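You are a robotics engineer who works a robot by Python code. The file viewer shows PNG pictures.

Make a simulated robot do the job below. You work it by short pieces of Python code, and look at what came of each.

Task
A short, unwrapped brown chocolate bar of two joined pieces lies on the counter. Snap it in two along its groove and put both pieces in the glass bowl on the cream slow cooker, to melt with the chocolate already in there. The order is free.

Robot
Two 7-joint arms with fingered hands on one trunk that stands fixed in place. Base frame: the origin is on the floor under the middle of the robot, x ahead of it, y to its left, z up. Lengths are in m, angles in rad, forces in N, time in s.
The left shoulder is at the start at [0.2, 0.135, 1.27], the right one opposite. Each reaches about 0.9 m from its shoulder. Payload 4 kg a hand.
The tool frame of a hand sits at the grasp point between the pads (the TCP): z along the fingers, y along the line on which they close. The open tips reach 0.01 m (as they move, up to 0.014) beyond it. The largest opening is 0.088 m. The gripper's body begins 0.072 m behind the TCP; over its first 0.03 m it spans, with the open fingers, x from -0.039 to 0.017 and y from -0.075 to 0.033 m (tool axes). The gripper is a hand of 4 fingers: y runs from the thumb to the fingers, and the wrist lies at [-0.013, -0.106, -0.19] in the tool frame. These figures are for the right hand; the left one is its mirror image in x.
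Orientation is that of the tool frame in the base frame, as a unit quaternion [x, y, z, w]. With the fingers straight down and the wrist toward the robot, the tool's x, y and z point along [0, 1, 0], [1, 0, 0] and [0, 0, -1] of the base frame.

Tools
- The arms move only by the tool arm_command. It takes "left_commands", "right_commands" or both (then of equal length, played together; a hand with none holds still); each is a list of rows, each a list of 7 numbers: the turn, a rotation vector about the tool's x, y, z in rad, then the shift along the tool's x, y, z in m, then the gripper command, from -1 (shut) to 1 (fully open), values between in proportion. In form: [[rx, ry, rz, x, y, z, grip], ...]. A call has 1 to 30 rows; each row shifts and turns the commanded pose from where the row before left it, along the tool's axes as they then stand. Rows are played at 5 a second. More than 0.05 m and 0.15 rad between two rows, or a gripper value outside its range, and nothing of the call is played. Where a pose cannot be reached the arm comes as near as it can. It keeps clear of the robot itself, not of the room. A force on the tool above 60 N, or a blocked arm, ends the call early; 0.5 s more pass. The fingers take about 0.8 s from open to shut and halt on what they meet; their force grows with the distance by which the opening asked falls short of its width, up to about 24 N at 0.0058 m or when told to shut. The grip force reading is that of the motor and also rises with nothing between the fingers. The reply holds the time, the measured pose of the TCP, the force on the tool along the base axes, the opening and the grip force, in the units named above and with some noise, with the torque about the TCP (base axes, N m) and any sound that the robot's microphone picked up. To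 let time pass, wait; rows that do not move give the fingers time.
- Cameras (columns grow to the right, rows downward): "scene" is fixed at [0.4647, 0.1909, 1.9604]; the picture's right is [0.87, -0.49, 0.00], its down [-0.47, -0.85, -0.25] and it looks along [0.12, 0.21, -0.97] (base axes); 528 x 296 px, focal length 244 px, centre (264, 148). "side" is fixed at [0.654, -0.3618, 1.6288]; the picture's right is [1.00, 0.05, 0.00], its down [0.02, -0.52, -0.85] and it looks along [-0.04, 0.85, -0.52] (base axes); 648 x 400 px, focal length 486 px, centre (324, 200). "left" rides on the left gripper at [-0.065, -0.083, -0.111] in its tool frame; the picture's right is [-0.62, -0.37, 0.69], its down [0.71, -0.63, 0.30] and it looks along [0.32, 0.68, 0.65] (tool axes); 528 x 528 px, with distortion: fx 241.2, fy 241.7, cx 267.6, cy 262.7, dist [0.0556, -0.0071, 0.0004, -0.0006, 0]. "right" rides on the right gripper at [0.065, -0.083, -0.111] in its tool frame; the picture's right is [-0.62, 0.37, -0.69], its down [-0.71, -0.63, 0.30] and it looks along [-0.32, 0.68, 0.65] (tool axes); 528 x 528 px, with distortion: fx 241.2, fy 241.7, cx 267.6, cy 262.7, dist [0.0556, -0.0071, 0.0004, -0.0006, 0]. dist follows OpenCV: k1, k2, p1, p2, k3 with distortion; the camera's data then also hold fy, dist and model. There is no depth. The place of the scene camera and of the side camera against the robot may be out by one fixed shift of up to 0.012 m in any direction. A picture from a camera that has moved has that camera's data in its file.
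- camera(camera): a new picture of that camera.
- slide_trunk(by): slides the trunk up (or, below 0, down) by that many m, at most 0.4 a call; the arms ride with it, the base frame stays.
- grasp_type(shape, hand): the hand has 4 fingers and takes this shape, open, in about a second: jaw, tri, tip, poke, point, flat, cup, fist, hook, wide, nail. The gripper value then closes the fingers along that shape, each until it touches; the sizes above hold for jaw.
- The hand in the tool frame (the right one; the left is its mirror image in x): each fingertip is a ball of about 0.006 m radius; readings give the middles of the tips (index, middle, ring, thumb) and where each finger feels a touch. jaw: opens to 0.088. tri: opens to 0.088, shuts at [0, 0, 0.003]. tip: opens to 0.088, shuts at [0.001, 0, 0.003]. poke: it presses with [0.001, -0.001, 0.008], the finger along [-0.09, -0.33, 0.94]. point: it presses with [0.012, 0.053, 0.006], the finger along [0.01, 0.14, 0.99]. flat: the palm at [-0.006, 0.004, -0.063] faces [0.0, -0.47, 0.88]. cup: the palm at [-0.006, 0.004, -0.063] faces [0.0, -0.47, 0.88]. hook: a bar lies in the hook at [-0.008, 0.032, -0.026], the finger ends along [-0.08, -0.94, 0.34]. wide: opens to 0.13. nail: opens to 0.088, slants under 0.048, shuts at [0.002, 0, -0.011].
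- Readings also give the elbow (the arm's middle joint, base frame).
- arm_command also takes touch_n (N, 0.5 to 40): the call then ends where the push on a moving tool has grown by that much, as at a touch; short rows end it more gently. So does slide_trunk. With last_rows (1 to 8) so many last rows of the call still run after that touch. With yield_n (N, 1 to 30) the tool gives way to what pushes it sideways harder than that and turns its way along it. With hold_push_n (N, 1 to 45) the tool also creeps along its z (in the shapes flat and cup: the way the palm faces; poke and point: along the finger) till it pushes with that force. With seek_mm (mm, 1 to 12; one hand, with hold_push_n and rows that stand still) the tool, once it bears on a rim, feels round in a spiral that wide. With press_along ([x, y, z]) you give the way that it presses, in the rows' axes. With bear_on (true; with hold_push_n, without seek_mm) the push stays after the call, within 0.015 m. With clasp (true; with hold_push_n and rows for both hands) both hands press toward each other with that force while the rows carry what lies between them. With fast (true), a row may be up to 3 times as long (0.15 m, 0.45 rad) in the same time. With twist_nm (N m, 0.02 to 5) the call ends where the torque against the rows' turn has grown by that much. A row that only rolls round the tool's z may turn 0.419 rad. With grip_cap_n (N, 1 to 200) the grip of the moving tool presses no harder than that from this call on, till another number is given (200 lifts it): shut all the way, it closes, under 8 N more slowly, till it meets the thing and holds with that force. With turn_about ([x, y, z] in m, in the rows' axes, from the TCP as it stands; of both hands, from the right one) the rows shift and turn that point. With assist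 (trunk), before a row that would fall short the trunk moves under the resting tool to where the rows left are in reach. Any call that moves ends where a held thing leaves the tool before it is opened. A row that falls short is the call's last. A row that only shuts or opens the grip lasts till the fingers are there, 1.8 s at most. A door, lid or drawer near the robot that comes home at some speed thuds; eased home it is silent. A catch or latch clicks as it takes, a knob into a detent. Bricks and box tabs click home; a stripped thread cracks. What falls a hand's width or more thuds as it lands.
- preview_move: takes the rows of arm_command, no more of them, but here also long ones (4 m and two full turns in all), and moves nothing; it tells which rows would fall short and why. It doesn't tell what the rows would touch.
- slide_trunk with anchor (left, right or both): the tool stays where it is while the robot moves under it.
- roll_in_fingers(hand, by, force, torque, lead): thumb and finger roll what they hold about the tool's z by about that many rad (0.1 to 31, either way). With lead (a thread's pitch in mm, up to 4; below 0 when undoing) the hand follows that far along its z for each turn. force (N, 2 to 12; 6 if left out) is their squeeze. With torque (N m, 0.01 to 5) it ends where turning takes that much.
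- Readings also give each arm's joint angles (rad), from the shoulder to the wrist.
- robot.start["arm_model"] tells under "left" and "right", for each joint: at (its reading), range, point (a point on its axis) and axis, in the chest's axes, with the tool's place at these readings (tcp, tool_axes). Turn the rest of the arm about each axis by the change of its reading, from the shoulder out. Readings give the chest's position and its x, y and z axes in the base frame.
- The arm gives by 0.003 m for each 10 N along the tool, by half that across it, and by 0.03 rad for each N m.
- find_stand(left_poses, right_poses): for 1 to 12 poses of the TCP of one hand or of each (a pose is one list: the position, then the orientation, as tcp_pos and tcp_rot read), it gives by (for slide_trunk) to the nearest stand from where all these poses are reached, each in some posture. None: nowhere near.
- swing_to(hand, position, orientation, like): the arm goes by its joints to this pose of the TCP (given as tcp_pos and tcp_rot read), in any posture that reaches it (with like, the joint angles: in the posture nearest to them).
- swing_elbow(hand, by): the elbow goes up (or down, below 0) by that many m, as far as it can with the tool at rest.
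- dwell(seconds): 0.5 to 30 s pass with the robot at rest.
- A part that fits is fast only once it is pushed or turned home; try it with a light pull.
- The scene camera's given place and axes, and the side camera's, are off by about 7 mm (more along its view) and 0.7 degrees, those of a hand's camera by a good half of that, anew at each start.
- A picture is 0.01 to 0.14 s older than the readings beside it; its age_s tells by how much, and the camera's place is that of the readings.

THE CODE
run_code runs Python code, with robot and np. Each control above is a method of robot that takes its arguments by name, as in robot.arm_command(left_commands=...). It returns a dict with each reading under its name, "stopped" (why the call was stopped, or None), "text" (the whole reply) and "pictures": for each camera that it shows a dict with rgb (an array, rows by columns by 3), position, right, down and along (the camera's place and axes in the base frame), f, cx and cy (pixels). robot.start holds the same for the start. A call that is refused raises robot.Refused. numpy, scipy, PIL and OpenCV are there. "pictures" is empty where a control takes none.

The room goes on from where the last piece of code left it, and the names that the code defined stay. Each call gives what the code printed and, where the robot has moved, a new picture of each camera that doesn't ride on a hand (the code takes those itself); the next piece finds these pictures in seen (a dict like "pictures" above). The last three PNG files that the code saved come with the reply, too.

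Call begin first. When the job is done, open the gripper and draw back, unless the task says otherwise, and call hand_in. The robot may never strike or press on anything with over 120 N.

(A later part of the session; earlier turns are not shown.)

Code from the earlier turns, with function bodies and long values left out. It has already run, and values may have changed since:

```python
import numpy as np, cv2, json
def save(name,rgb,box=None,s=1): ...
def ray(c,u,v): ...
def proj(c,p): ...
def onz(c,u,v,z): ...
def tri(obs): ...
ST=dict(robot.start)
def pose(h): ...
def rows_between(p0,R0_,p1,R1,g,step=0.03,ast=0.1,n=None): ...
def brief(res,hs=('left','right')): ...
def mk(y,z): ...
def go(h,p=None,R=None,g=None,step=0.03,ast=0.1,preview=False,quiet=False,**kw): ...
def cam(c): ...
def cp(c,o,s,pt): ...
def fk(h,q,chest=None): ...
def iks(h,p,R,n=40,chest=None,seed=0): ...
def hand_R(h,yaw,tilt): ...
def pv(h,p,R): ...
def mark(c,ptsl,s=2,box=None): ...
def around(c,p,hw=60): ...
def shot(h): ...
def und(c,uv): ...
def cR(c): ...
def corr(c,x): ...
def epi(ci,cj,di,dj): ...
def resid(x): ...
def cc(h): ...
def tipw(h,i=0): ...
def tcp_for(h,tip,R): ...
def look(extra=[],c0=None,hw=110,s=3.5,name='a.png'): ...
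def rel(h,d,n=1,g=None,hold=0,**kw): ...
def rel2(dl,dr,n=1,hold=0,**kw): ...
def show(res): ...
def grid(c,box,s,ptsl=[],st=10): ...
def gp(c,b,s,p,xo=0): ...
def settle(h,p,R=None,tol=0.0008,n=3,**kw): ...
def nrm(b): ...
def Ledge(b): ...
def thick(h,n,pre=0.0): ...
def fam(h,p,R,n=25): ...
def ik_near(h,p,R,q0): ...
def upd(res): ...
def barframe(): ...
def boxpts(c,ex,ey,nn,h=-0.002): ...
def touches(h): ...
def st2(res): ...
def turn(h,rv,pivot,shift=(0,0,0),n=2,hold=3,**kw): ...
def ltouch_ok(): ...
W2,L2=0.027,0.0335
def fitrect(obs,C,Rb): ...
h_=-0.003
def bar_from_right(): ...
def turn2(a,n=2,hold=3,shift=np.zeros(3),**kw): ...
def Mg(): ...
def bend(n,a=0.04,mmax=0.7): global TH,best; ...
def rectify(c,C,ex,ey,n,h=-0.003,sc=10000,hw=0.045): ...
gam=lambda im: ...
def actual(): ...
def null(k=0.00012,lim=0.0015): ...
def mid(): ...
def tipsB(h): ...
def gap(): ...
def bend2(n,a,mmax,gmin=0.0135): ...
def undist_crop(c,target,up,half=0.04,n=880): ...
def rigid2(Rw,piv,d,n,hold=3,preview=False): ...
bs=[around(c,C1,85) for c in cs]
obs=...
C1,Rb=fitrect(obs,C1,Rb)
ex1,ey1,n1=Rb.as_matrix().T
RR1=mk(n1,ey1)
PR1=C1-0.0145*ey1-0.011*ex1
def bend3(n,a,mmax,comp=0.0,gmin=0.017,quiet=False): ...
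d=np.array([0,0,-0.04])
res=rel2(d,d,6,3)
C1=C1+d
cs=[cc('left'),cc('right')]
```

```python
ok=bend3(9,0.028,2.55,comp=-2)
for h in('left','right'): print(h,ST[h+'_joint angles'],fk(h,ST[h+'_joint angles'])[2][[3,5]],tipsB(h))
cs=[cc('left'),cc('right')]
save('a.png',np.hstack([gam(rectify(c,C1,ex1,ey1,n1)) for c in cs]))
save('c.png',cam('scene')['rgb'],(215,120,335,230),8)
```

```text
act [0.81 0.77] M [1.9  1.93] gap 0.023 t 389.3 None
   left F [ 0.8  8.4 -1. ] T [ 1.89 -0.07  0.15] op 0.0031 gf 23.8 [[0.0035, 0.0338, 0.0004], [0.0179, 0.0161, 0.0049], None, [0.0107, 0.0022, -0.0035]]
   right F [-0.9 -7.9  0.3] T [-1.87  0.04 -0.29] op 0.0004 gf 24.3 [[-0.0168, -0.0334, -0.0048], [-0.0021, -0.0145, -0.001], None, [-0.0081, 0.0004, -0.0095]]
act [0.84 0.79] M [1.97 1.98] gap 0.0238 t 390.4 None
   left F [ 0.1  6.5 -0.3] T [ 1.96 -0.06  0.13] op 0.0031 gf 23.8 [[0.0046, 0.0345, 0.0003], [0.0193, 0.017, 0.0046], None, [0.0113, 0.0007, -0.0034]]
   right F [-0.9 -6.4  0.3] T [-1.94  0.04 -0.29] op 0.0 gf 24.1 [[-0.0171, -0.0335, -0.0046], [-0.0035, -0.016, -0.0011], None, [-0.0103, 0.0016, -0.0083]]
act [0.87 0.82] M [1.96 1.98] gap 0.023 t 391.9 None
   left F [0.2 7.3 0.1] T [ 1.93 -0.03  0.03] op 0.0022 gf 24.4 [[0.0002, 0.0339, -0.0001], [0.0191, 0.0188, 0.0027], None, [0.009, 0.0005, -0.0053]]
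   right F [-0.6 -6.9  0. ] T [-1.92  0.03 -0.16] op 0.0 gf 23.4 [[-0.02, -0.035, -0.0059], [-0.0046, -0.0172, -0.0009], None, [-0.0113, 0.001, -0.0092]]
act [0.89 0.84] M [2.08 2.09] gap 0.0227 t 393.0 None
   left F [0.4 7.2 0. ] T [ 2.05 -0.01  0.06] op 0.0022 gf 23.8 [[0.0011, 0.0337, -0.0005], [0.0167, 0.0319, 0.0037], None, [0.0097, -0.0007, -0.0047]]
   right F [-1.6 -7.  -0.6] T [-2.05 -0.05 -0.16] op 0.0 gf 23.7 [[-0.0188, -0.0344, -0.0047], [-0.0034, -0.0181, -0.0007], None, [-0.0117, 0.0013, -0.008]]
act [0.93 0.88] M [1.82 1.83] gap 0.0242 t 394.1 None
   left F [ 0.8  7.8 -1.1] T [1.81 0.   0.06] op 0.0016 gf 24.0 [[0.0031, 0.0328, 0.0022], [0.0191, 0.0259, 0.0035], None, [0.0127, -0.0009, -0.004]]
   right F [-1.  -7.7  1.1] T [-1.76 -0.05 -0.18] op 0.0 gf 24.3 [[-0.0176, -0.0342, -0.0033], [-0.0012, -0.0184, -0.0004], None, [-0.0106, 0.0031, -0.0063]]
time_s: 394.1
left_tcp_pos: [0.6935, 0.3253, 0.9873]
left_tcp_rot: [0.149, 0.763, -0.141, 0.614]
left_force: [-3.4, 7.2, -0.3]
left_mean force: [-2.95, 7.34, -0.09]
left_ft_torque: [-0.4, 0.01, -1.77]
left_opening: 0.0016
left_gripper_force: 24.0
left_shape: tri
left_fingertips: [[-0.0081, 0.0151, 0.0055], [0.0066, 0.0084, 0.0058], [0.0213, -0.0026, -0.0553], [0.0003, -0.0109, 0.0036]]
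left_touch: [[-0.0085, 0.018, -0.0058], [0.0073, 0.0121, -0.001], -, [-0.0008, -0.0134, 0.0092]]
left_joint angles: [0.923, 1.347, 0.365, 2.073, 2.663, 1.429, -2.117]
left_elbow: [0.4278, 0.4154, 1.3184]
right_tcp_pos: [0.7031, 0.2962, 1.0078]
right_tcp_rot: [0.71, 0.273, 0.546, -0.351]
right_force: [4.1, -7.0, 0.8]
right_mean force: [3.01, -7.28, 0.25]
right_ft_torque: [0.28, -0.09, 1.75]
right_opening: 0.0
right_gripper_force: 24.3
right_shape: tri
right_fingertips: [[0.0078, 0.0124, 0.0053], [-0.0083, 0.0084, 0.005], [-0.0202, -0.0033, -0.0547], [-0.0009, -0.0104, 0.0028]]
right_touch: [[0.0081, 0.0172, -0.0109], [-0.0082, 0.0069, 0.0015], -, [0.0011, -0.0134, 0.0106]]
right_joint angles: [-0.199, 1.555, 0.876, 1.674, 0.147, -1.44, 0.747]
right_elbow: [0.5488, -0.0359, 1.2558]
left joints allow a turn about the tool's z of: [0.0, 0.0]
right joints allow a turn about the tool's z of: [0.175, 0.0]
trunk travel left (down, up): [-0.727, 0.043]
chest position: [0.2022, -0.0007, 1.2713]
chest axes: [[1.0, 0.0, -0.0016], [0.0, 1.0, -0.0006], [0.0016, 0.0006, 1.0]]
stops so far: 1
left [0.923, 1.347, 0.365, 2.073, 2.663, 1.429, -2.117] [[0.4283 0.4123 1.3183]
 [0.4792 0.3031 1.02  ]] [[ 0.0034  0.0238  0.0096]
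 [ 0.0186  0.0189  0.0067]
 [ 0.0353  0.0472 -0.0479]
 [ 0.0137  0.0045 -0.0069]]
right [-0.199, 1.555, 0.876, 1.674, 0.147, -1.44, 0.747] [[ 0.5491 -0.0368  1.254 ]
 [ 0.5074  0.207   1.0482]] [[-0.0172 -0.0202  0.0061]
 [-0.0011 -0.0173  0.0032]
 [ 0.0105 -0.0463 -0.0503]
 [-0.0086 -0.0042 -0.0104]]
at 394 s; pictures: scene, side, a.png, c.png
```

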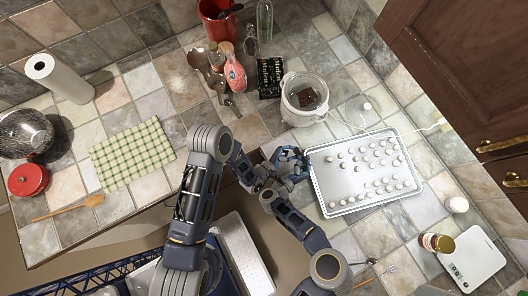

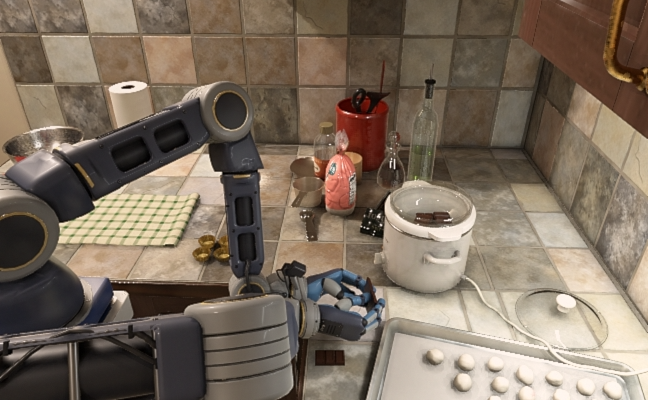

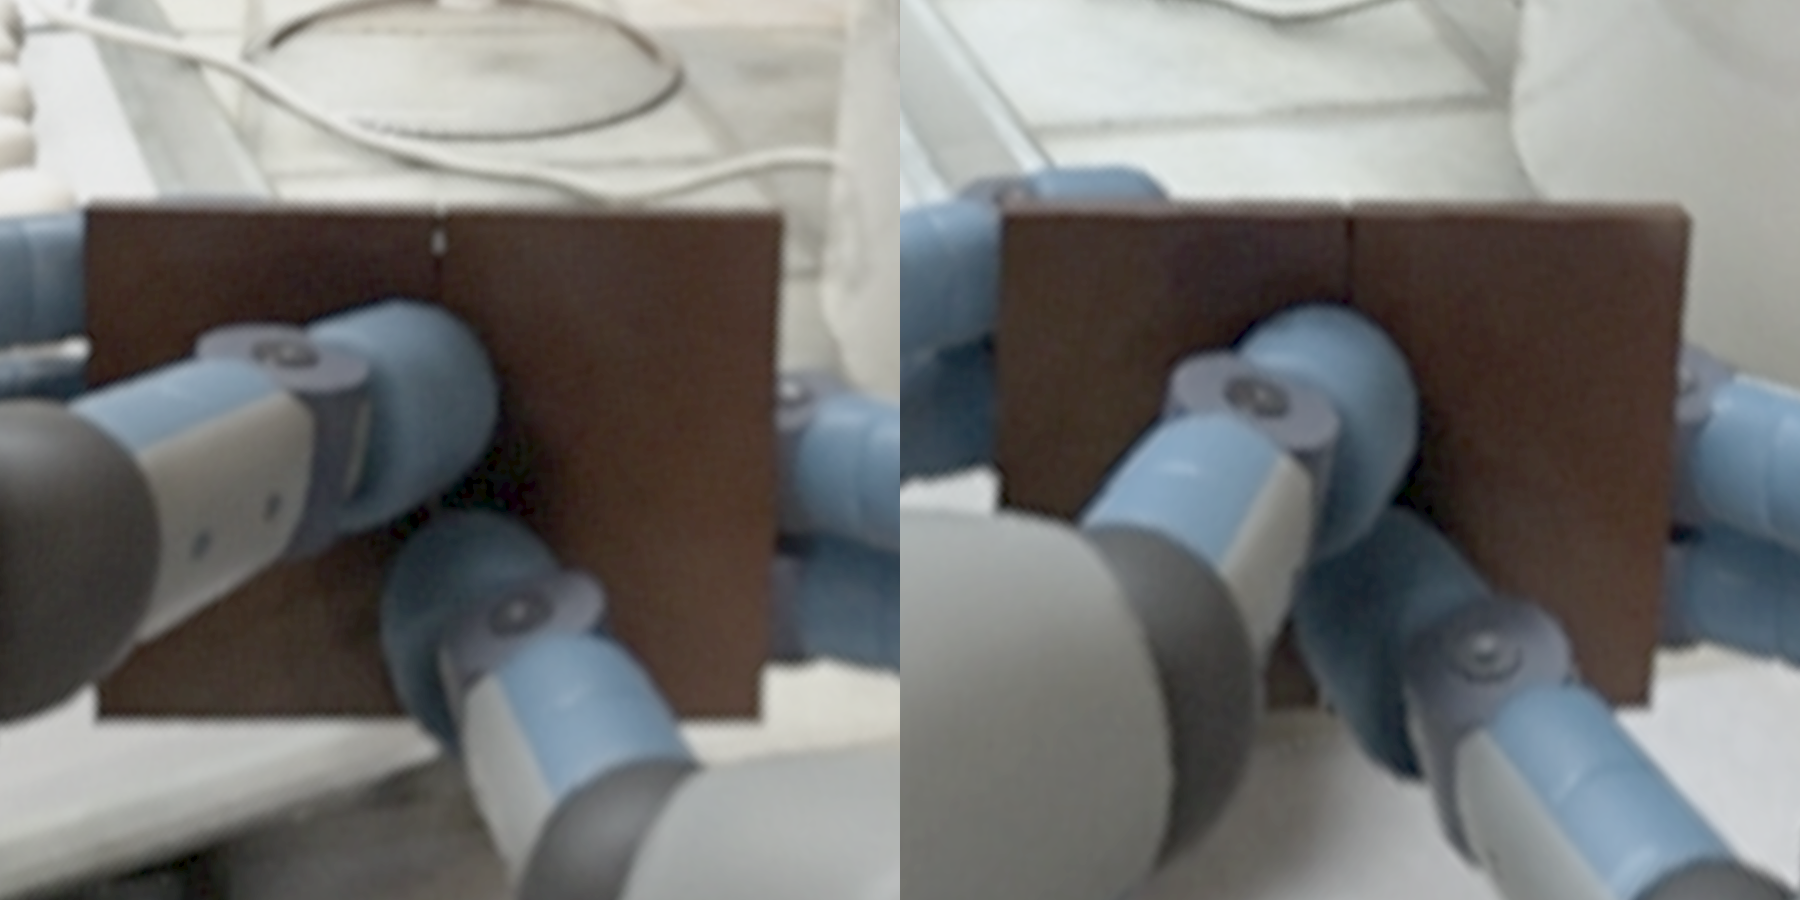

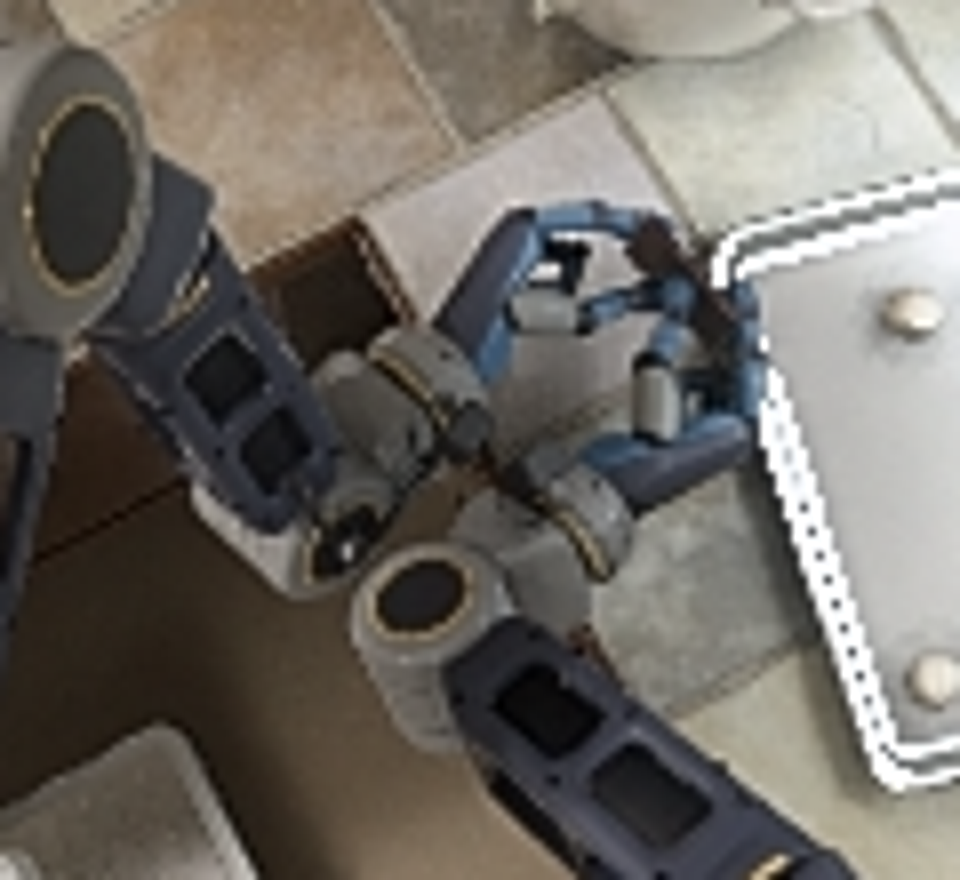

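```python
print(ST['left_mean force'])
bend3(6,-0.05,9,comp=0)
cs=[cc('left'),cc('right')]
save('a.png',np.hstack([gam(rectify(c,C1,ex1,ey1,n1)) for c in cs]))
```

```text
[-2.95, 7.34, -0.09]
act [0.89 0.85] M [1.29 1.3 ] gap 0.0237 t 395.2 None
   left F [ 0.7  5.2 -1.1] T [1.29 0.05 0.1 ] op 0.0022 gf 24.2 [[-0.0001, 0.0312, 0.0022], [0.0165, 0.0227, 0.0039], None, [0.0108, 0.0009, -0.0046]]
   right F [-1.1 -5.1  0.7] T [-1.26 -0.02 -0.19] op 0.0 gf 24.0 [[-0.0168, -0.0368, -0.0033], [-0.0012, -0.0196, -0.0006], None, [-0.0105, -0.0007, -0.0065]]
act [0.85 0.81] M [1.06 1.04] gap 0.021 t 396.4 None
   left F [-0.3  4.5 -2.1] T [ 1.08 -0.02  0.06] op 0.0022 gf 24.1 [[0.001, 0.0309, 0.0008], [0.0171, 0.0212, 0.0014], None, [0.0101, 0.0013, -0.0064]]
   right F [-0.6 -4.5  2.2] T [-0.98 -0.01 -0.16] op 0.0 gf 23.8 [[-0.0185, -0.0349, -0.0041], [-0.0016, -0.0172, -0.0016], None, [-0.0114, 0.0004, -0.0069]]
act [0.81 0.76] M [0.85 0.83] gap 0.0219 t 397.5 None
   left F [-1.1  3.6 -1.9] T [0.87 0.   0.12] op 0.0017 gf 24.0 [[0.0019, 0.0321, 0.0016], [0.0176, 0.019, 0.0018], None, [0.0112, 0.0036, -0.0065]]
   right F [-0.9 -3.6  1.2] T [-0.8  -0.03 -0.2 ] op 0.0 gf 23.9 [[-0.0164, -0.0353, -0.0052], [-0.0011, -0.0188, -0.0021], None, [-0.01, 0.0013, -0.0068]]
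act [0.76 0.72] M [0.64 0.64] gap 0.0233 t 398.8 None
   left F [-1.5  2.5 -2. ] T [ 0.66 -0.02  0.06] op 0.0014 gf 23.5 [[0.0007, 0.0324, 0.0007], [0.017, 0.0182, 0.0021], None, [0.0107, 0.0048, -0.0064]]
   right F [-0.7 -2.4  1.5] T [-0.6  -0.02 -0.11] op 0.0 gf 24.1 [[-0.0185, -0.0347, -0.007], [-0.0028, -0.0168, -0.0038], None, [-0.0104, -0.0008, -0.0099]]
act [0.71 0.67] M [0.55 0.55] gap 0.0243 t 400.1 None
   left F [-1.1  1.8 -2.1] T [ 0.58 -0.03  0.03] op 0.0017 gf 24.1 [[0.0015, 0.0307, 0.001], [0.0176, 0.0178, 0.0014], None, [0.0103, 0.006, -0.0068]]
   right F [-0.3 -1.4  1.7] T [-0.52  0.01 -0.1 ] op 0.0 gf 24.1 [[-0.0176, -0.0351, -0.0059], [-0.0018, -0.0169, -0.0031], None, [-0.0091, -0.0023, -0.0097]]
act [0.67 0.62] M [0.48 0.47] gap 0.0259 t 401.4 None
   left F [-1.5  0.3 -1.7] T [ 0.5   0.01 -0.02] op 0.0014 gf 23.7 [[0.0014, 0.0314, -0.001], [0.0168, 0.0177, 0.0002], None, [0.01, 0.0058, -0.0072]]
   right F [-0.1  0.1  1.5] T [-0.45 -0.03 -0.03] op 0.0 gf 24.4 [[-0.0173, -0.0358, -0.0071], [-0.002, -0.0165, -0.004], None, [-0.0103, -0.0039, -0.0093]]
at 401 s; pictures: scene, side, a.png
```

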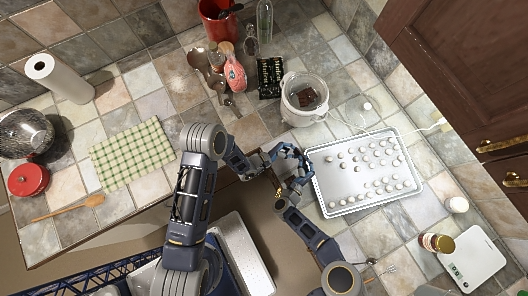

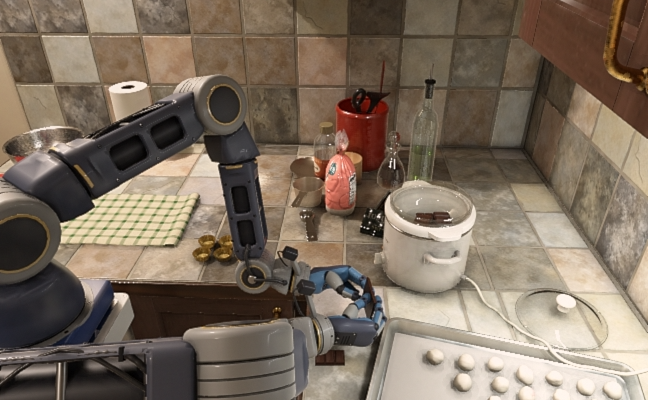

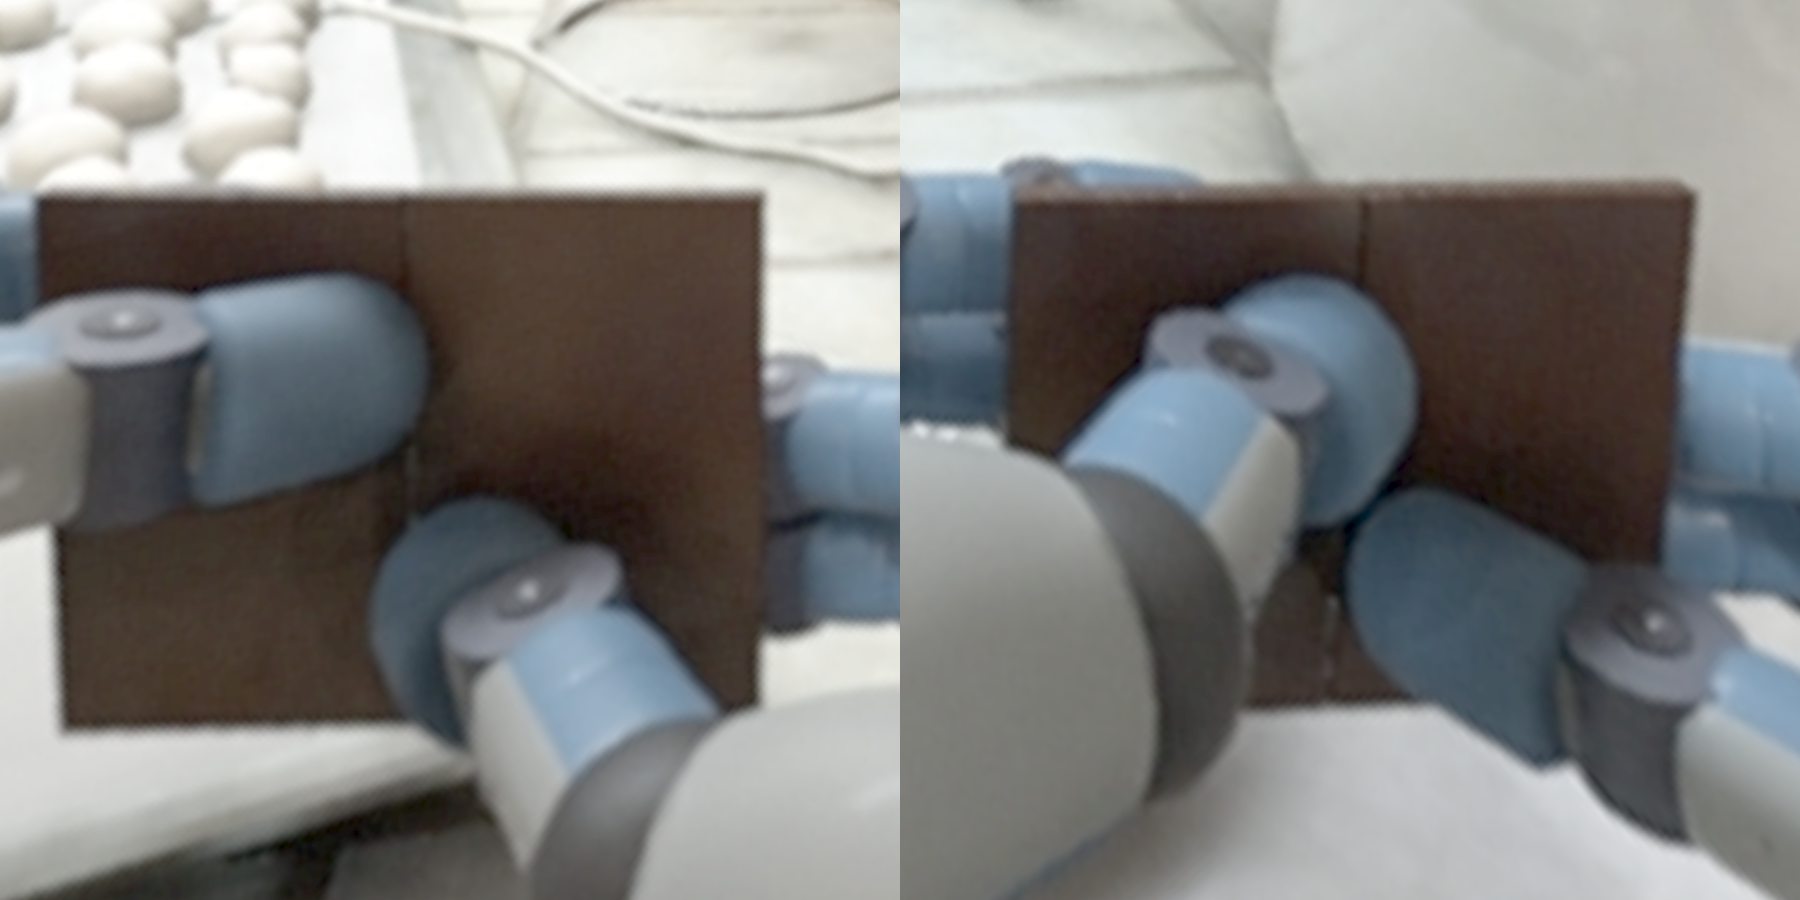

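```python
def sep(): return float((pose('left')[0]-pose('right')[0])@ey1)
def pull(n,step=0.0008,tmax=50,slipmax=0.009,a=0.0):
    s0=sep();best=0
    for i in range(n):
        F=(np.array(ST['right_mean force'])-np.array(ST['left_mean force']))/2;F=F-ey1*(F@ey1)
        res=turn2(a,shift=np.clip(F*0.0001,-0.0005,0.0005)-step*ey1)
        T=(np.array(ST['right_mean force'])-np.array(ST['left_mean force']))@ey1/2
        print('T',round(T,1),'sep',round(sep(),4),'M',Mg().round(2),end=' ');st2(res)
        if res['stopped'] or any('sound' in k for k in res) or T<best-6: print(res['text']);break
        best=max(best,T)
        if T>tmax or sep()-s0>slipmax: break
pull(16)
cs=[cc('left'),cc('right')]
save('a.png',np.hstack([gam(rectify(c,C1,ex1,ey1,n1)) for c in cs]))
```

```text
T 1.6 sep 0.033 M [0.47 0.5 ] t 402.5 None
   left F [-2.1 -1.4 -1.6] T [ 0.5   0.01 -0.07] op 0.0011 gf 24.4 [[0.0001, 0.0312, -0.0014], [0.0157, 0.0178, 0.0012], None, [0.0089, 0.0067, -0.007]]
   right F [-0.4  1.7  0.7] T [-0.5  -0.03  0.03] op 0.0 gf 24.4 [[-0.0184, -0.0357, -0.0065], [-0.0022, -0.0175, -0.0035], None, [-0.012, -0.0027, -0.0102]]
T 3.8 sep 0.0329 M [0.46 0.47] t 403.6 None
   left F [-2.3 -3.6 -0.4] T [ 0.48  0.06 -0.05] op 0.001 gf 24.9 [[0.0007, 0.0324, -0.001], [0.0167, 0.0183, 0.0012], None, [0.0096, 0.0059, -0.0068]]
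   right F [0.5 3.9 0.1] T [-0.49 -0.01  0.04] op 0.0 gf 24.0 [[-0.0189, -0.0355, -0.0068], [-0.0029, -0.0172, -0.0022], None, [-0.0125, -0.0019, -0.0103]]
T 3.9 sep 0.0326 M [0.43 0.48] t 404.7 None
   left F [-2.  -3.7  0.4] T [ 0.43  0.04 -0.03] op 0.001 gf 24.5 [[0.0004, 0.0312, 0.0002], [0.0171, 0.0171, -0.0002], None, [0.0107, 0.0056, -0.0075]]
   right F [ 0.9  4.1 -1. ] T [-0.51 -0.01  0.11] op 0.0 gf 24.3 [[-0.0185, -0.0352, -0.0066], [-0.002, -0.0171, -0.0036], None, [-0.0105, -0.0023, -0.0103]]
T 5.5 sep 0.0323 M [0.45 0.42] t 406.2 None
   left F [-0.7 -5.5 -0.9] T [ 0.47 -0.    0.09] op 0.0013 gf 24.1 [[0.0047, 0.0305, 0.0003], [0.0181, 0.0178, 0.0014], None, [0.0112, 0.0062, -0.0061]]
   right F [0.2 5.6 0.4] T [-0.44 -0.01  0.03] op 0.0 gf 24.7 [[-0.0175, -0.0347, -0.0062], [-0.0015, -0.0177, -0.0035], None, [-0.0108, -0.0022, -0.0089]]
T 5.5 sep 0.0327 M [0.47 0.47] t 407.3 None
   left F [-0.3 -5.5  0.9] T [0.46 0.01 0.05] op 0.0011 gf 23.8 [[0.0019, 0.0312, 0.0003], [0.0166, 0.0181, 0.001], None, [0.0109, 0.0078, -0.0051]]
   right F [ 0.3  5.5 -0.6] T [-0.51  0.03  0.09] op 0.0 gf 24.0 [[-0.0193, -0.0354, -0.0073], [-0.0018, -0.0168, -0.0042], None, [-0.0106, -0.0026, -0.0095]]
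T 7.3 sep 0.0335 M [0.43 0.42] t 408.6 None
   left F [-1.5 -6.9  0.4] T [ 0.44 -0.05  0.02] op 0.0011 gf 23.2 [[0.0029, 0.0309, 0.0009], [0.0172, 0.0182, 0.0018], None, [0.0107, 0.0074, -0.0062]]
   right F [ 0.7  7.6 -0.8] T [-0.48  0.05  0.06] op 0.0 gf 23.9 [[-0.0207, -0.0362, -0.009], [-0.0021, -0.0167, -0.0036], None, [-0.0109, -0.0036, -0.0101]]
T 9.5 sep 0.032 M [0.4  0.39] t 409.8 None
   left F [-1.4 -9.6 -1. ] T [ 0.43 -0.05  0.1 ] op 0.0011 gf 24.1 [[0.0048, 0.0311, 0.0016], [0.016, 0.0188, 0.0026], None, [0.0115, 0.0081, -0.0049]]
   right F [0.3 9.4 1.1] T [-0.42  0.07  0.03] op 0.0 gf 24.2 [[-0.0191, -0.0342, -0.0068], [-0.0015, -0.0143, -0.0028], None, [-0.0104, -0.0014, -0.0099]]
T 8.3 sep 0.0354 M [0.47 0.43] t 411.1 None
   left F [-1.8 -8.4  0.2] T [ 0.48  0.03 -0.04] op 0.0004 gf 23.4 [[-0.0027, 0.0313, -0.0002], [0.015, 0.0182, 0.0027], None, [0.0098, 0.0081, -0.0047]]
   right F [ 0.5  8.1 -0.6] T [-0.48 -0.02  0.09] op 0.0 gf 24.0 [[-0.0191, -0.0372, -0.0071], [-0.0019, -0.0176, -0.0026], None, [-0.0117, -0.0054, -0.0096]]
T 10.5 sep 0.0357 M [0.42 0.41] t 412.3 None
   left F [ -1.9 -10.4  -0.2] T [ 0.44 -0.04  0.1 ] op 0.0013 gf 24.1 [[0.0102, 0.0328, 0.0025], [0.0182, 0.0192, 0.0014], None, [0.0136, 0.009, -0.0059]]
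   right F [ 0.3 10.5  0. ] T [-0.46  0.05  0.03] op 0.0 gf 23.6 [[-0.0172, -0.0362, -0.0058], [-0.0017, -0.0169, -0.0022], None, [-0.0091, -0.0061, -0.0091]]
T 11.8 sep 0.0358 M [0.39 0.41] t 413.6 None
   left F [ -2.4 -12.   -1.8] T [ 0.44 -0.08  0.09] op 0.0016 gf 24.1 [[0.0083, 0.0328, 0.0014], [0.0192, 0.0195, 0.0027], None, [0.0129, 0.0086, -0.005]]
   right F [ 0.3 11.6  1.5] T [-0.44  0.02  0.04] op 0.0 gf 23.6 [[-0.0166, -0.0367, -0.0054], [-0.0017, -0.0175, -0.0034], None, [-0.0091, -0.0079, -0.0088]]
T 12.4 sep 0.0365 M [0.3  0.28] t 414.8 None
   left F [ -2.9 -12.1  -0.8] T [ 0.34  0.02 -0.05] op 0.0002 gf 24.2 [[-0.0016, 0.0301, 0.0002], [0.0163, 0.019, 0.0028], None, [0.0092, 0.0092, -0.0066]]
   right F [ 0.5 12.7 -0.2] T [-0.36 -0.02  0.13] op 0.0 gf 24.1 [[-0.0156, -0.0374, -0.0068], [0.0008, -0.0187, -0.0038], None, [-0.0098, -0.008, -0.0104]]
T 12.4 sep 0.0363 M [0.29 0.34] t 416.0 None
   left F [ -2.9 -12.2  -0.6] T [ 0.33 -0.02  0.04] op 0.0002 gf 24.1 [[-0.0002, 0.0308, 0.0004], [0.0156, 0.0195, 0.003], None, [0.0098, 0.009, -0.006]]
   right F [ 0.3 12.6 -0. ] T [-0.41  0.01  0.13] op 0.0 gf 24.1 [[-0.0159, -0.0377, -0.0076], [0.0011, -0.0187, -0.0028], None, [-0.0095, -0.0078, -0.0099]]
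T 13.9 sep 0.0371 M [0.29 0.25] t 417.5 None
   left F [ -2.4 -13.7  -0.7] T [ 0.33 -0.02  0.04] op 0.0003 gf 24.5 [[-0.0003, 0.0305, 0.0019], [0.0162, 0.0193, 0.0027], None, [0.0094, 0.0089, -0.0051]]
   right F [ 0.5 14.   0.6] T [-0.32 -0.05  0.06] op 0.0 gf 23.8 [[-0.0138, -0.0377, -0.0063], [-0.0007, -0.0195, -0.0027], None, [-0.0079, -0.0092, -0.0095]]
T 14.2 sep 0.0374 M [0.31 0.29] t 418.6 None
   left F [ -2.7 -14.2  -0.3] T [ 0.35 -0.    0.05] op 0.0003 gf 24.0 [[0.0004, 0.0308, 0.0021], [0.0162, 0.0204, 0.0024], None, [0.0098, 0.0106, -0.006]]
   right F [ 0.7 14.2 -0.3] T [-0.38 -0.04  0.08] op 0.0 gf 24.8 [[-0.0148, -0.0379, -0.0058], [-0.0002, -0.0187, -0.0037], None, [-0.0093, -0.0086, -0.0096]]
T 16.1 sep 0.0401 M [0.28 0.3 ] t 419.7 None
   left F [ -1.7 -16.5  -0.9] T [ 0.34 -0.01  0.05] op 0.0003 gf 23.8 [[-0.0005, 0.033, 0.0019], [0.0158, 0.0217, 0.0026], None, [0.0089, 0.0119, -0.0054]]
   right F [ 0.6 15.8  0.8] T [-0.37 -0.02  0.09] op 0.0 gf 24.4 [[-0.0129, -0.038, -0.0069], [0.0004, -0.0194, -0.0037], None, [-0.0059, -0.0086, -0.0097]]
T 16.1 sep 0.0402 M [0.27 0.32] t 420.8 None
   left F [ -1.4 -16.4  -1.1] T [ 0.33 -0.01  0.08] op 0.0003 gf 23.5 [[-0.0016, 0.0328, 0.0019], [0.0152, 0.0216, 0.0031], None, [0.0085, 0.012, -0.0057]]
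   right F [ 0.7 15.9  0.6] T [-0.4   0.03  0.09] op 0.0 gf 23.8 [[-0.0124, -0.0386, -0.0055], [0.0008, -0.0199, -0.0043], None, [-0.0068, -0.009, -0.0097]]
at 421 s; pictures: scene, side, a.png
```

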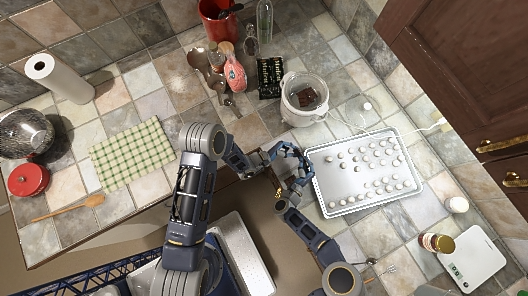

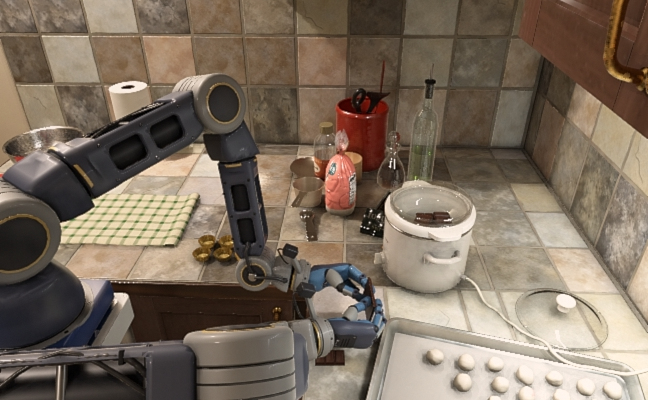

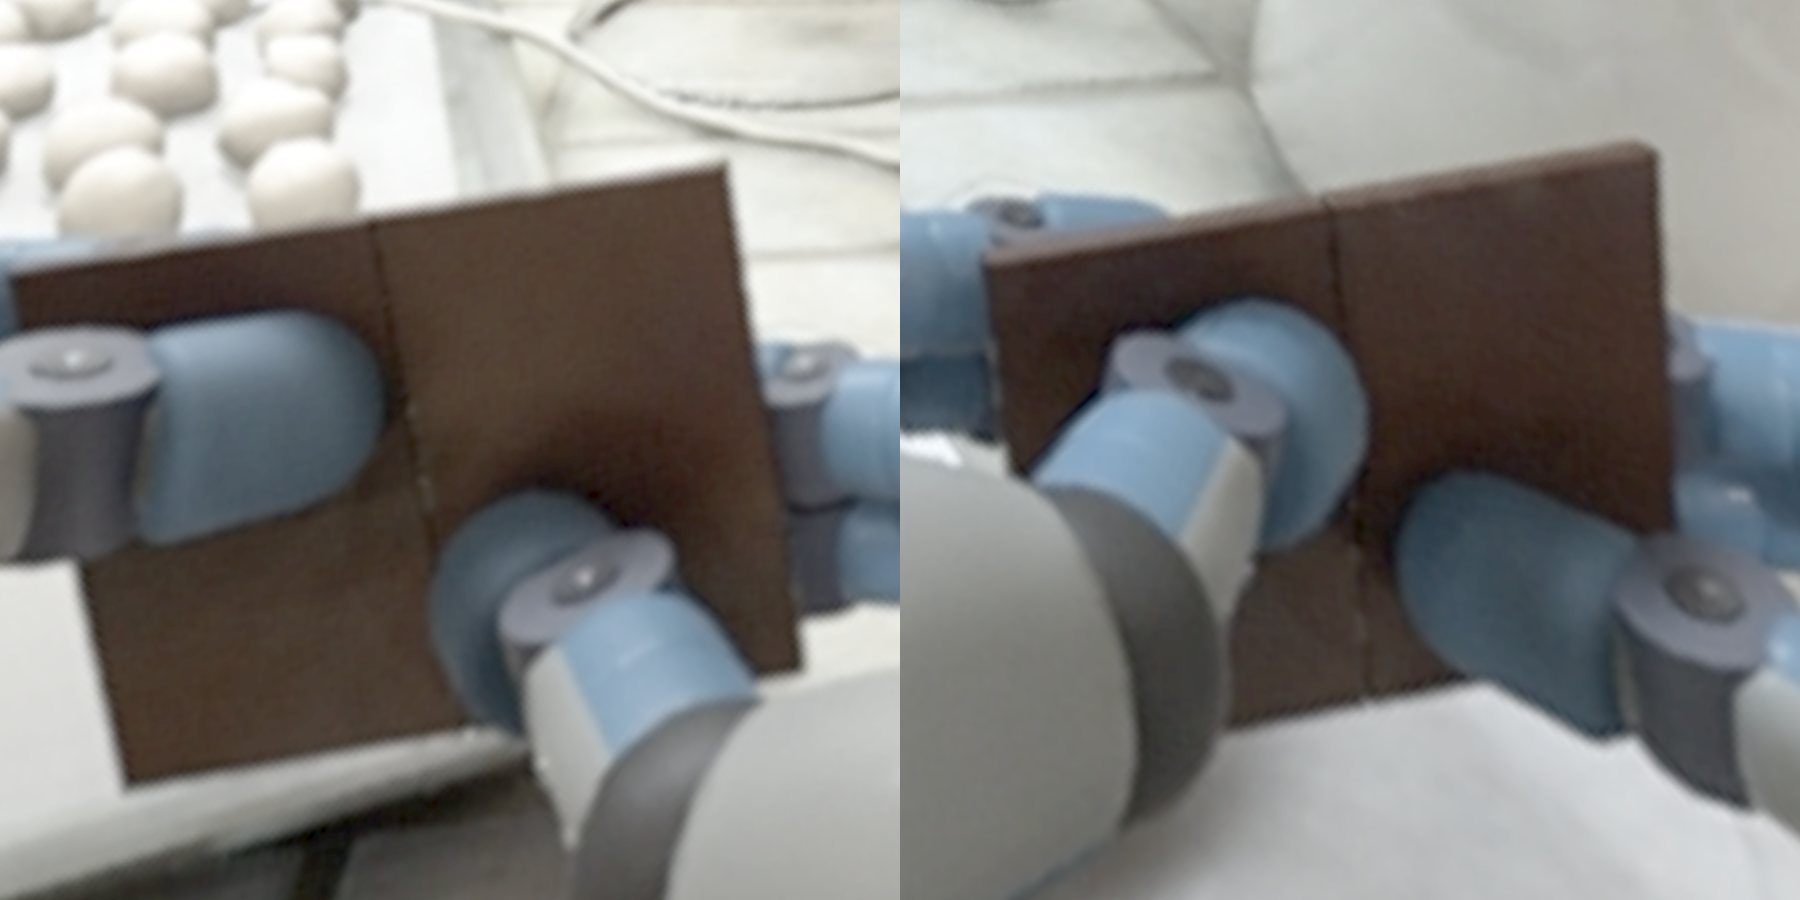

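```python
for i in range(5):
    res=turn2(0,shift=null(0.00025,0.0025),hold=2);print((np.array(ST['right_mean force'])@ey1).round(1),end=' ')
d=np.array([0,0,0.015]);res=rel2(d,d,3,2);C1=C1+d
while np.mean(actual())>0.05:
    res=turn2(-0.075,shift=null(0.0002,0.0015),hold=2);print('act',np.round(actual(),2),'M',Mg().round(2),res['stopped'])
    if res['stopped']: break
st2(res)
cs=[cc('left'),cc('right')];bs=[around(c,C1,85) for c in cs];print(bs)
save('a.png',np.hstack([gam(grid(c,b,5,[],20)) for c,b in zip(cs,bs)]))
```

```text
12.8 9.2 5.9 3.8 2.9 act [0.6  0.55] M [0.19 0.24] None
act [0.53 0.48] M [0.19 0.14] None
act [0.45 0.4 ] M [0.11 0.12] None
act [0.38 0.33] M [0.1  0.05] None
act [0.31 0.26] M [0.   0.02] None
act [0.23 0.18] M [0.04 0.  ] None
act [0.16 0.11] M [-0.05 -0.04] None
act [0.09 0.04] M [-0.07 -0.04] None
act [ 0.01 -0.03] M [-0.11 -0.09] None
t 437.3 None
   left F [-0.4 -0.5 -1.3] T [-0.09  0.   -0.01] op 0.0002 gf 23.9 [[0.0017, 0.0146, 0.0017], [0.0158, 0.0151, 0.0018], None, [0.0094, 0.0147, -0.0048]]
   right F [-0.2  0.3  1.3] T [ 0.11 -0.02 -0.03] op 0.0 gf 23.7 [[-0.0149, -0.0132, 0.0016], [-0.0058, -0.012, 0.0026], None, [-0.0098, -0.0139, -0.0043]]
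[(216, 223, 386, 393), (168, 234, 338, 404)]
at 437 s; pictures: scene, side, a.png
```

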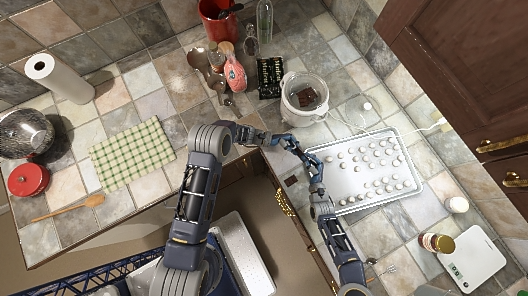

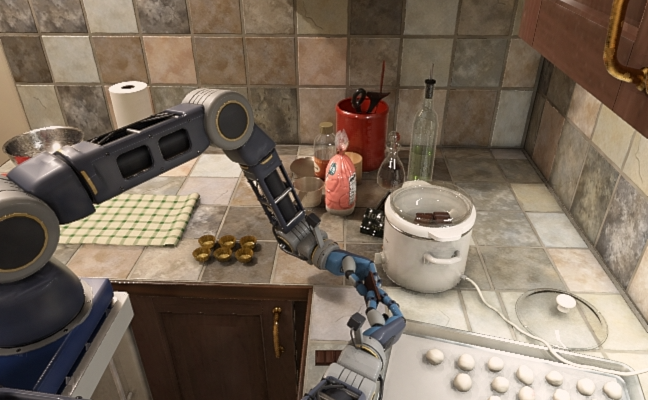

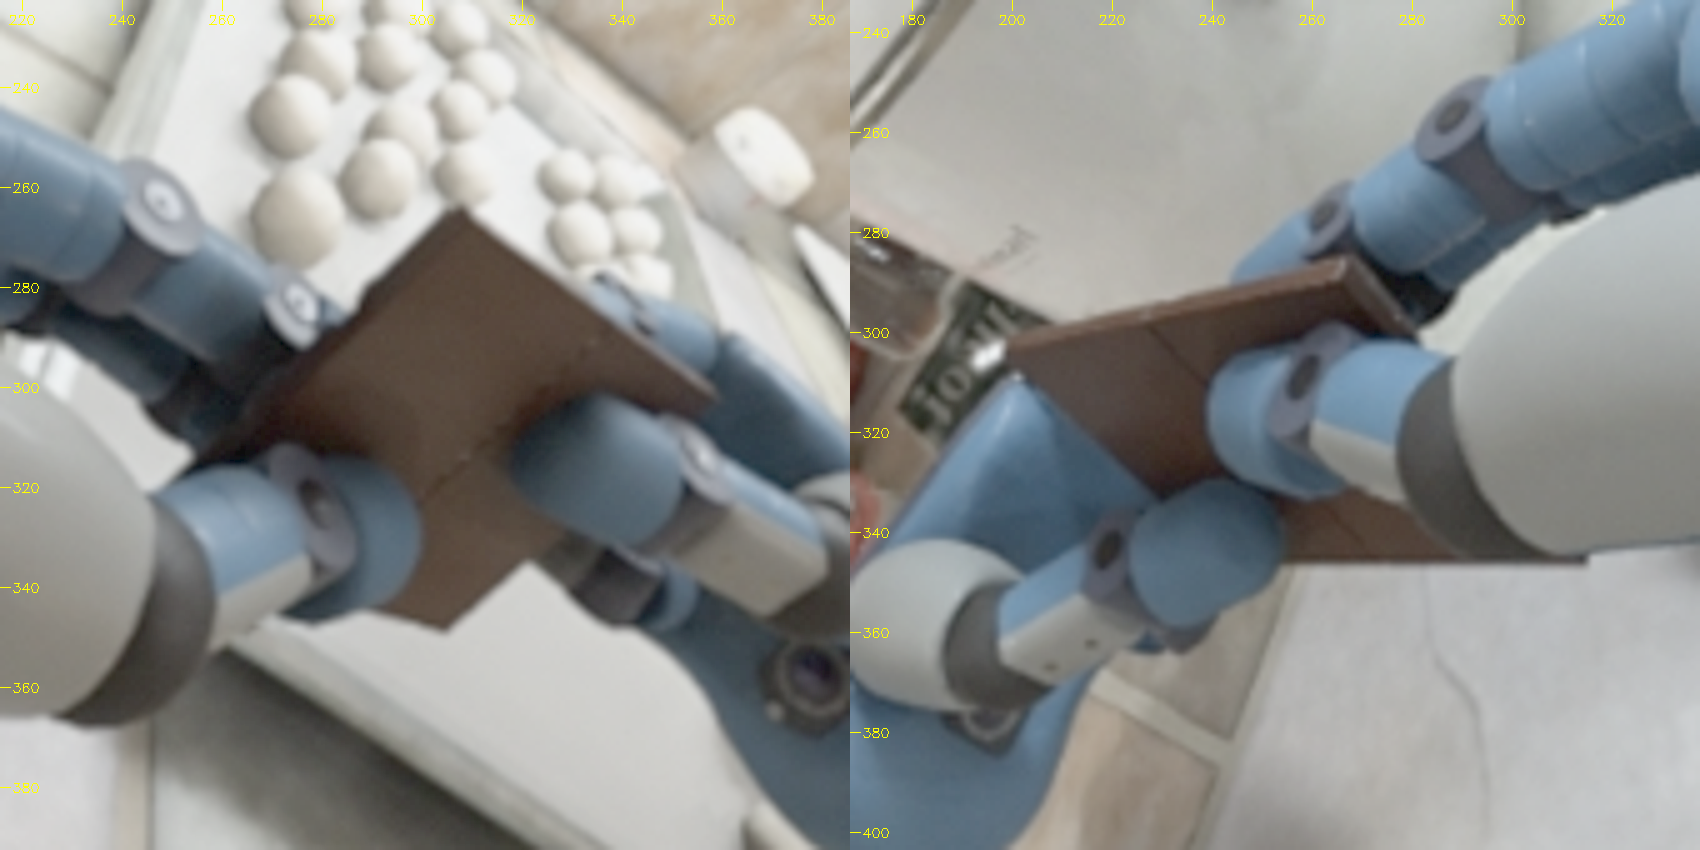

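```python
obs=[([-W2,L2,h_],gp(cs[0],bs[0],5,(463,212))),([-W2,-L2,h_],gp(cs[0],bs[0],5,(717,402))),([W2,-L2,h_],gp(cs[0],bs[0],5,(443,632))),
([-W2,L2,h_],gp(cs[1],bs[1],5,(1004,352),850)),([-W2,-L2,h_],gp(cs[1],bs[1],5,(1336,281),850)),([W2,-L2,h_],gp(cs[1],bs[1],5,(1587,563),850)),([-W2,0,h_],gp(cs[1],bs[1],5,(1150,326),850)),([W2,0,h_],gp(cs[1],bs[1],5,(1372,563),850))]
Cn,Rn=fitrect(obs,C1,Rb)
print('shift',Rb.inv().apply(Cn-C1),'rot',(Rb.inv()*Rn).as_rotvec())
C1,Rb=Cn,Rn;ex1,ey1,n1=Rb.as_matrix().T;print(C1,ex1,ey1,n1)
for h in('left','right'): print(h,touches(h),Rb.inv().apply(pose(h)[0]-C1),'\n',(Rb.inv()*pose(h)[1]).as_matrix().round(2))
```

```text
res [ 0.8 -1.8  0.1 -2.  -1.  -0.8 -0.8  0.6  0.1  1.1  0.4  1.5 -1.  -0.1
  3.4  1. ]
shift [ 0.0001 -0.001  -0.0006] rot [ 0.0053 -0.0436  0.0865]
[0.7028 0.3101 1.0129] [-0.2266  0.0915 -0.9697] [-0.197   0.9707  0.1376] [ 0.9539  0.2222 -0.2019]
left [[0.003, 0.0154, 0.0021], [0.0171, 0.0147, 0.0016], None, [0.0104, 0.0149, -0.0046]] [ 0.0104  0.0171 -0.0006] 
 [[ 0.99 -0.03 -0.11]
 [-0.11  0.02 -0.99]
 [ 0.03  1.    0.01]]
right [[-0.016, -0.0108, 0.003], [-0.0067, -0.0104, 0.0036], None, [-0.0112, -0.012, -0.0031]] [-0.011  -0.0135  0.0017] 
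 [[-1.    0.05  0.09]
 [ 0.09  0.04  1.  ]
 [ 0.04  1.   -0.04]]
at 437 s; pictures: none, as the robot has not moved
```

```python
res=rel('right',[0,0,0],1,g=-1,hold=1,grip_cap_n=6)
res=rel('right',[0,0,0],1,g=-0.55,hold=2)
res=rel('right',0.007*ey1+0.001*ex1-0.0015*n1,4,hold=1,touch_n=3);print(res['stopped'],res.get('right_touch'))
res=rel('right',[0,0,0],1,g=-1,hold=3,grip_cap_n=8);st2(res)
res=rel('right',[0,0,0],1,g=-1,hold=3,grip_cap_n=200);st2(res)
print(actual(),[Rb.inv().apply(pose(h)[0]-C1) for h in('left','right')],gap())
res=turn2(0.25,n=3);print(actual(),Mg());st2(res)
d=np.array([0,0,-0.015]);res=rel2(d,d,3,2);C1=C1+d
res=turn2(0.3,n=3);print(actual(),Mg(),gap());st2(res)
cs=[cc('left'),cc('right')]
save('a.png',np.hstack([gam(rectify(c,C1,ex1,ey1,n1)) for c in cs]))
```

```text
None None
t 443.1 None
   left F [-0.  -0.1  0.1] T [-0.05  0.   -0.  ] op 0.0001 gf 24.0 [[0.0009, 0.0158, 0.0043], [0.0172, 0.0136, 0.004], None, [0.0095, 0.0147, -0.0009]]
   right F [-0.3 -0.1 -0.1] T [ 0.02 -0.01  0.05] op 0.0048 gf 8.0 [[-0.0183, -0.0017, 0.0006], [-0.0024, 0.0011, 0.0015], None, [-0.0109, -0.0062, -0.0071]]
t 444.0 None
   left F [-0.1  0.1 -1.3] T [-0.02 -0.04 -0.01] op 0.0001 gf 23.9 [[0.0008, 0.0155, 0.0026], [0.0172, 0.0144, 0.0031], None, [0.009, 0.0161, -0.0026]]
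   right F [-0.4 -0.3  1.2] T [ 0.13 -0.07 -0.01] op 0.0016 gf 24.0 [[-0.0162, -0.0036, 0.0006], [-0.001, -0.0005, 0.0019], None, [-0.0107, -0.0071, -0.0054]]
[0.014291365164493296, -0.04537542969497849] [array([ 0.0106,  0.0176, -0.0009]), array([-0.0107, -0.0079, -0.0005])] 0.02163476968037169
[0.2630354066705281, 0.20143776817786196] [-0.0164  0.0507]
t 446.2 None
   left F [ 0.1  0.3 -0.9] T [-0.    0.03  0.03] op 0.0001 gf 24.1 [[0.001, 0.0167, 0.0027], [0.0186, 0.014, 0.0032], None, [0.0095, 0.0152, -0.0029]]
   right F [-1.3 -0.2  0.8] T [-0.04 -0.04  0.03] op 0.001 gf 24.1 [[-0.0171, -0.0049, 0.0024], [-0.002, -0.0067, 0.0023], None, [-0.01, -0.0054, -0.0032]]
[0.5593921250088714, 0.48360353056349514] [0.4254 0.4429] 0.026378585518940872
t 448.9 None
   left F [-0.   1.7  2. ] T [ 0.39 -0.02  0.  ] op 0.0001 gf 24.4 [[0.0032, 0.034, 0.0012], [0.0177, 0.0165, 0.006], None, [0.01, 0.0134, -0.002]]
   right F [-1.9 -1.5 -3.1] T [-0.46  0.05 -0.02] op 0.0015 gf 24.2 [[-0.0185, -0.0363, -0.0023], [-0.0034, -0.0083, 0.0], None, [-0.009, -0.0052, -0.007]]
at 449 s; pictures: scene, side, a.png
```

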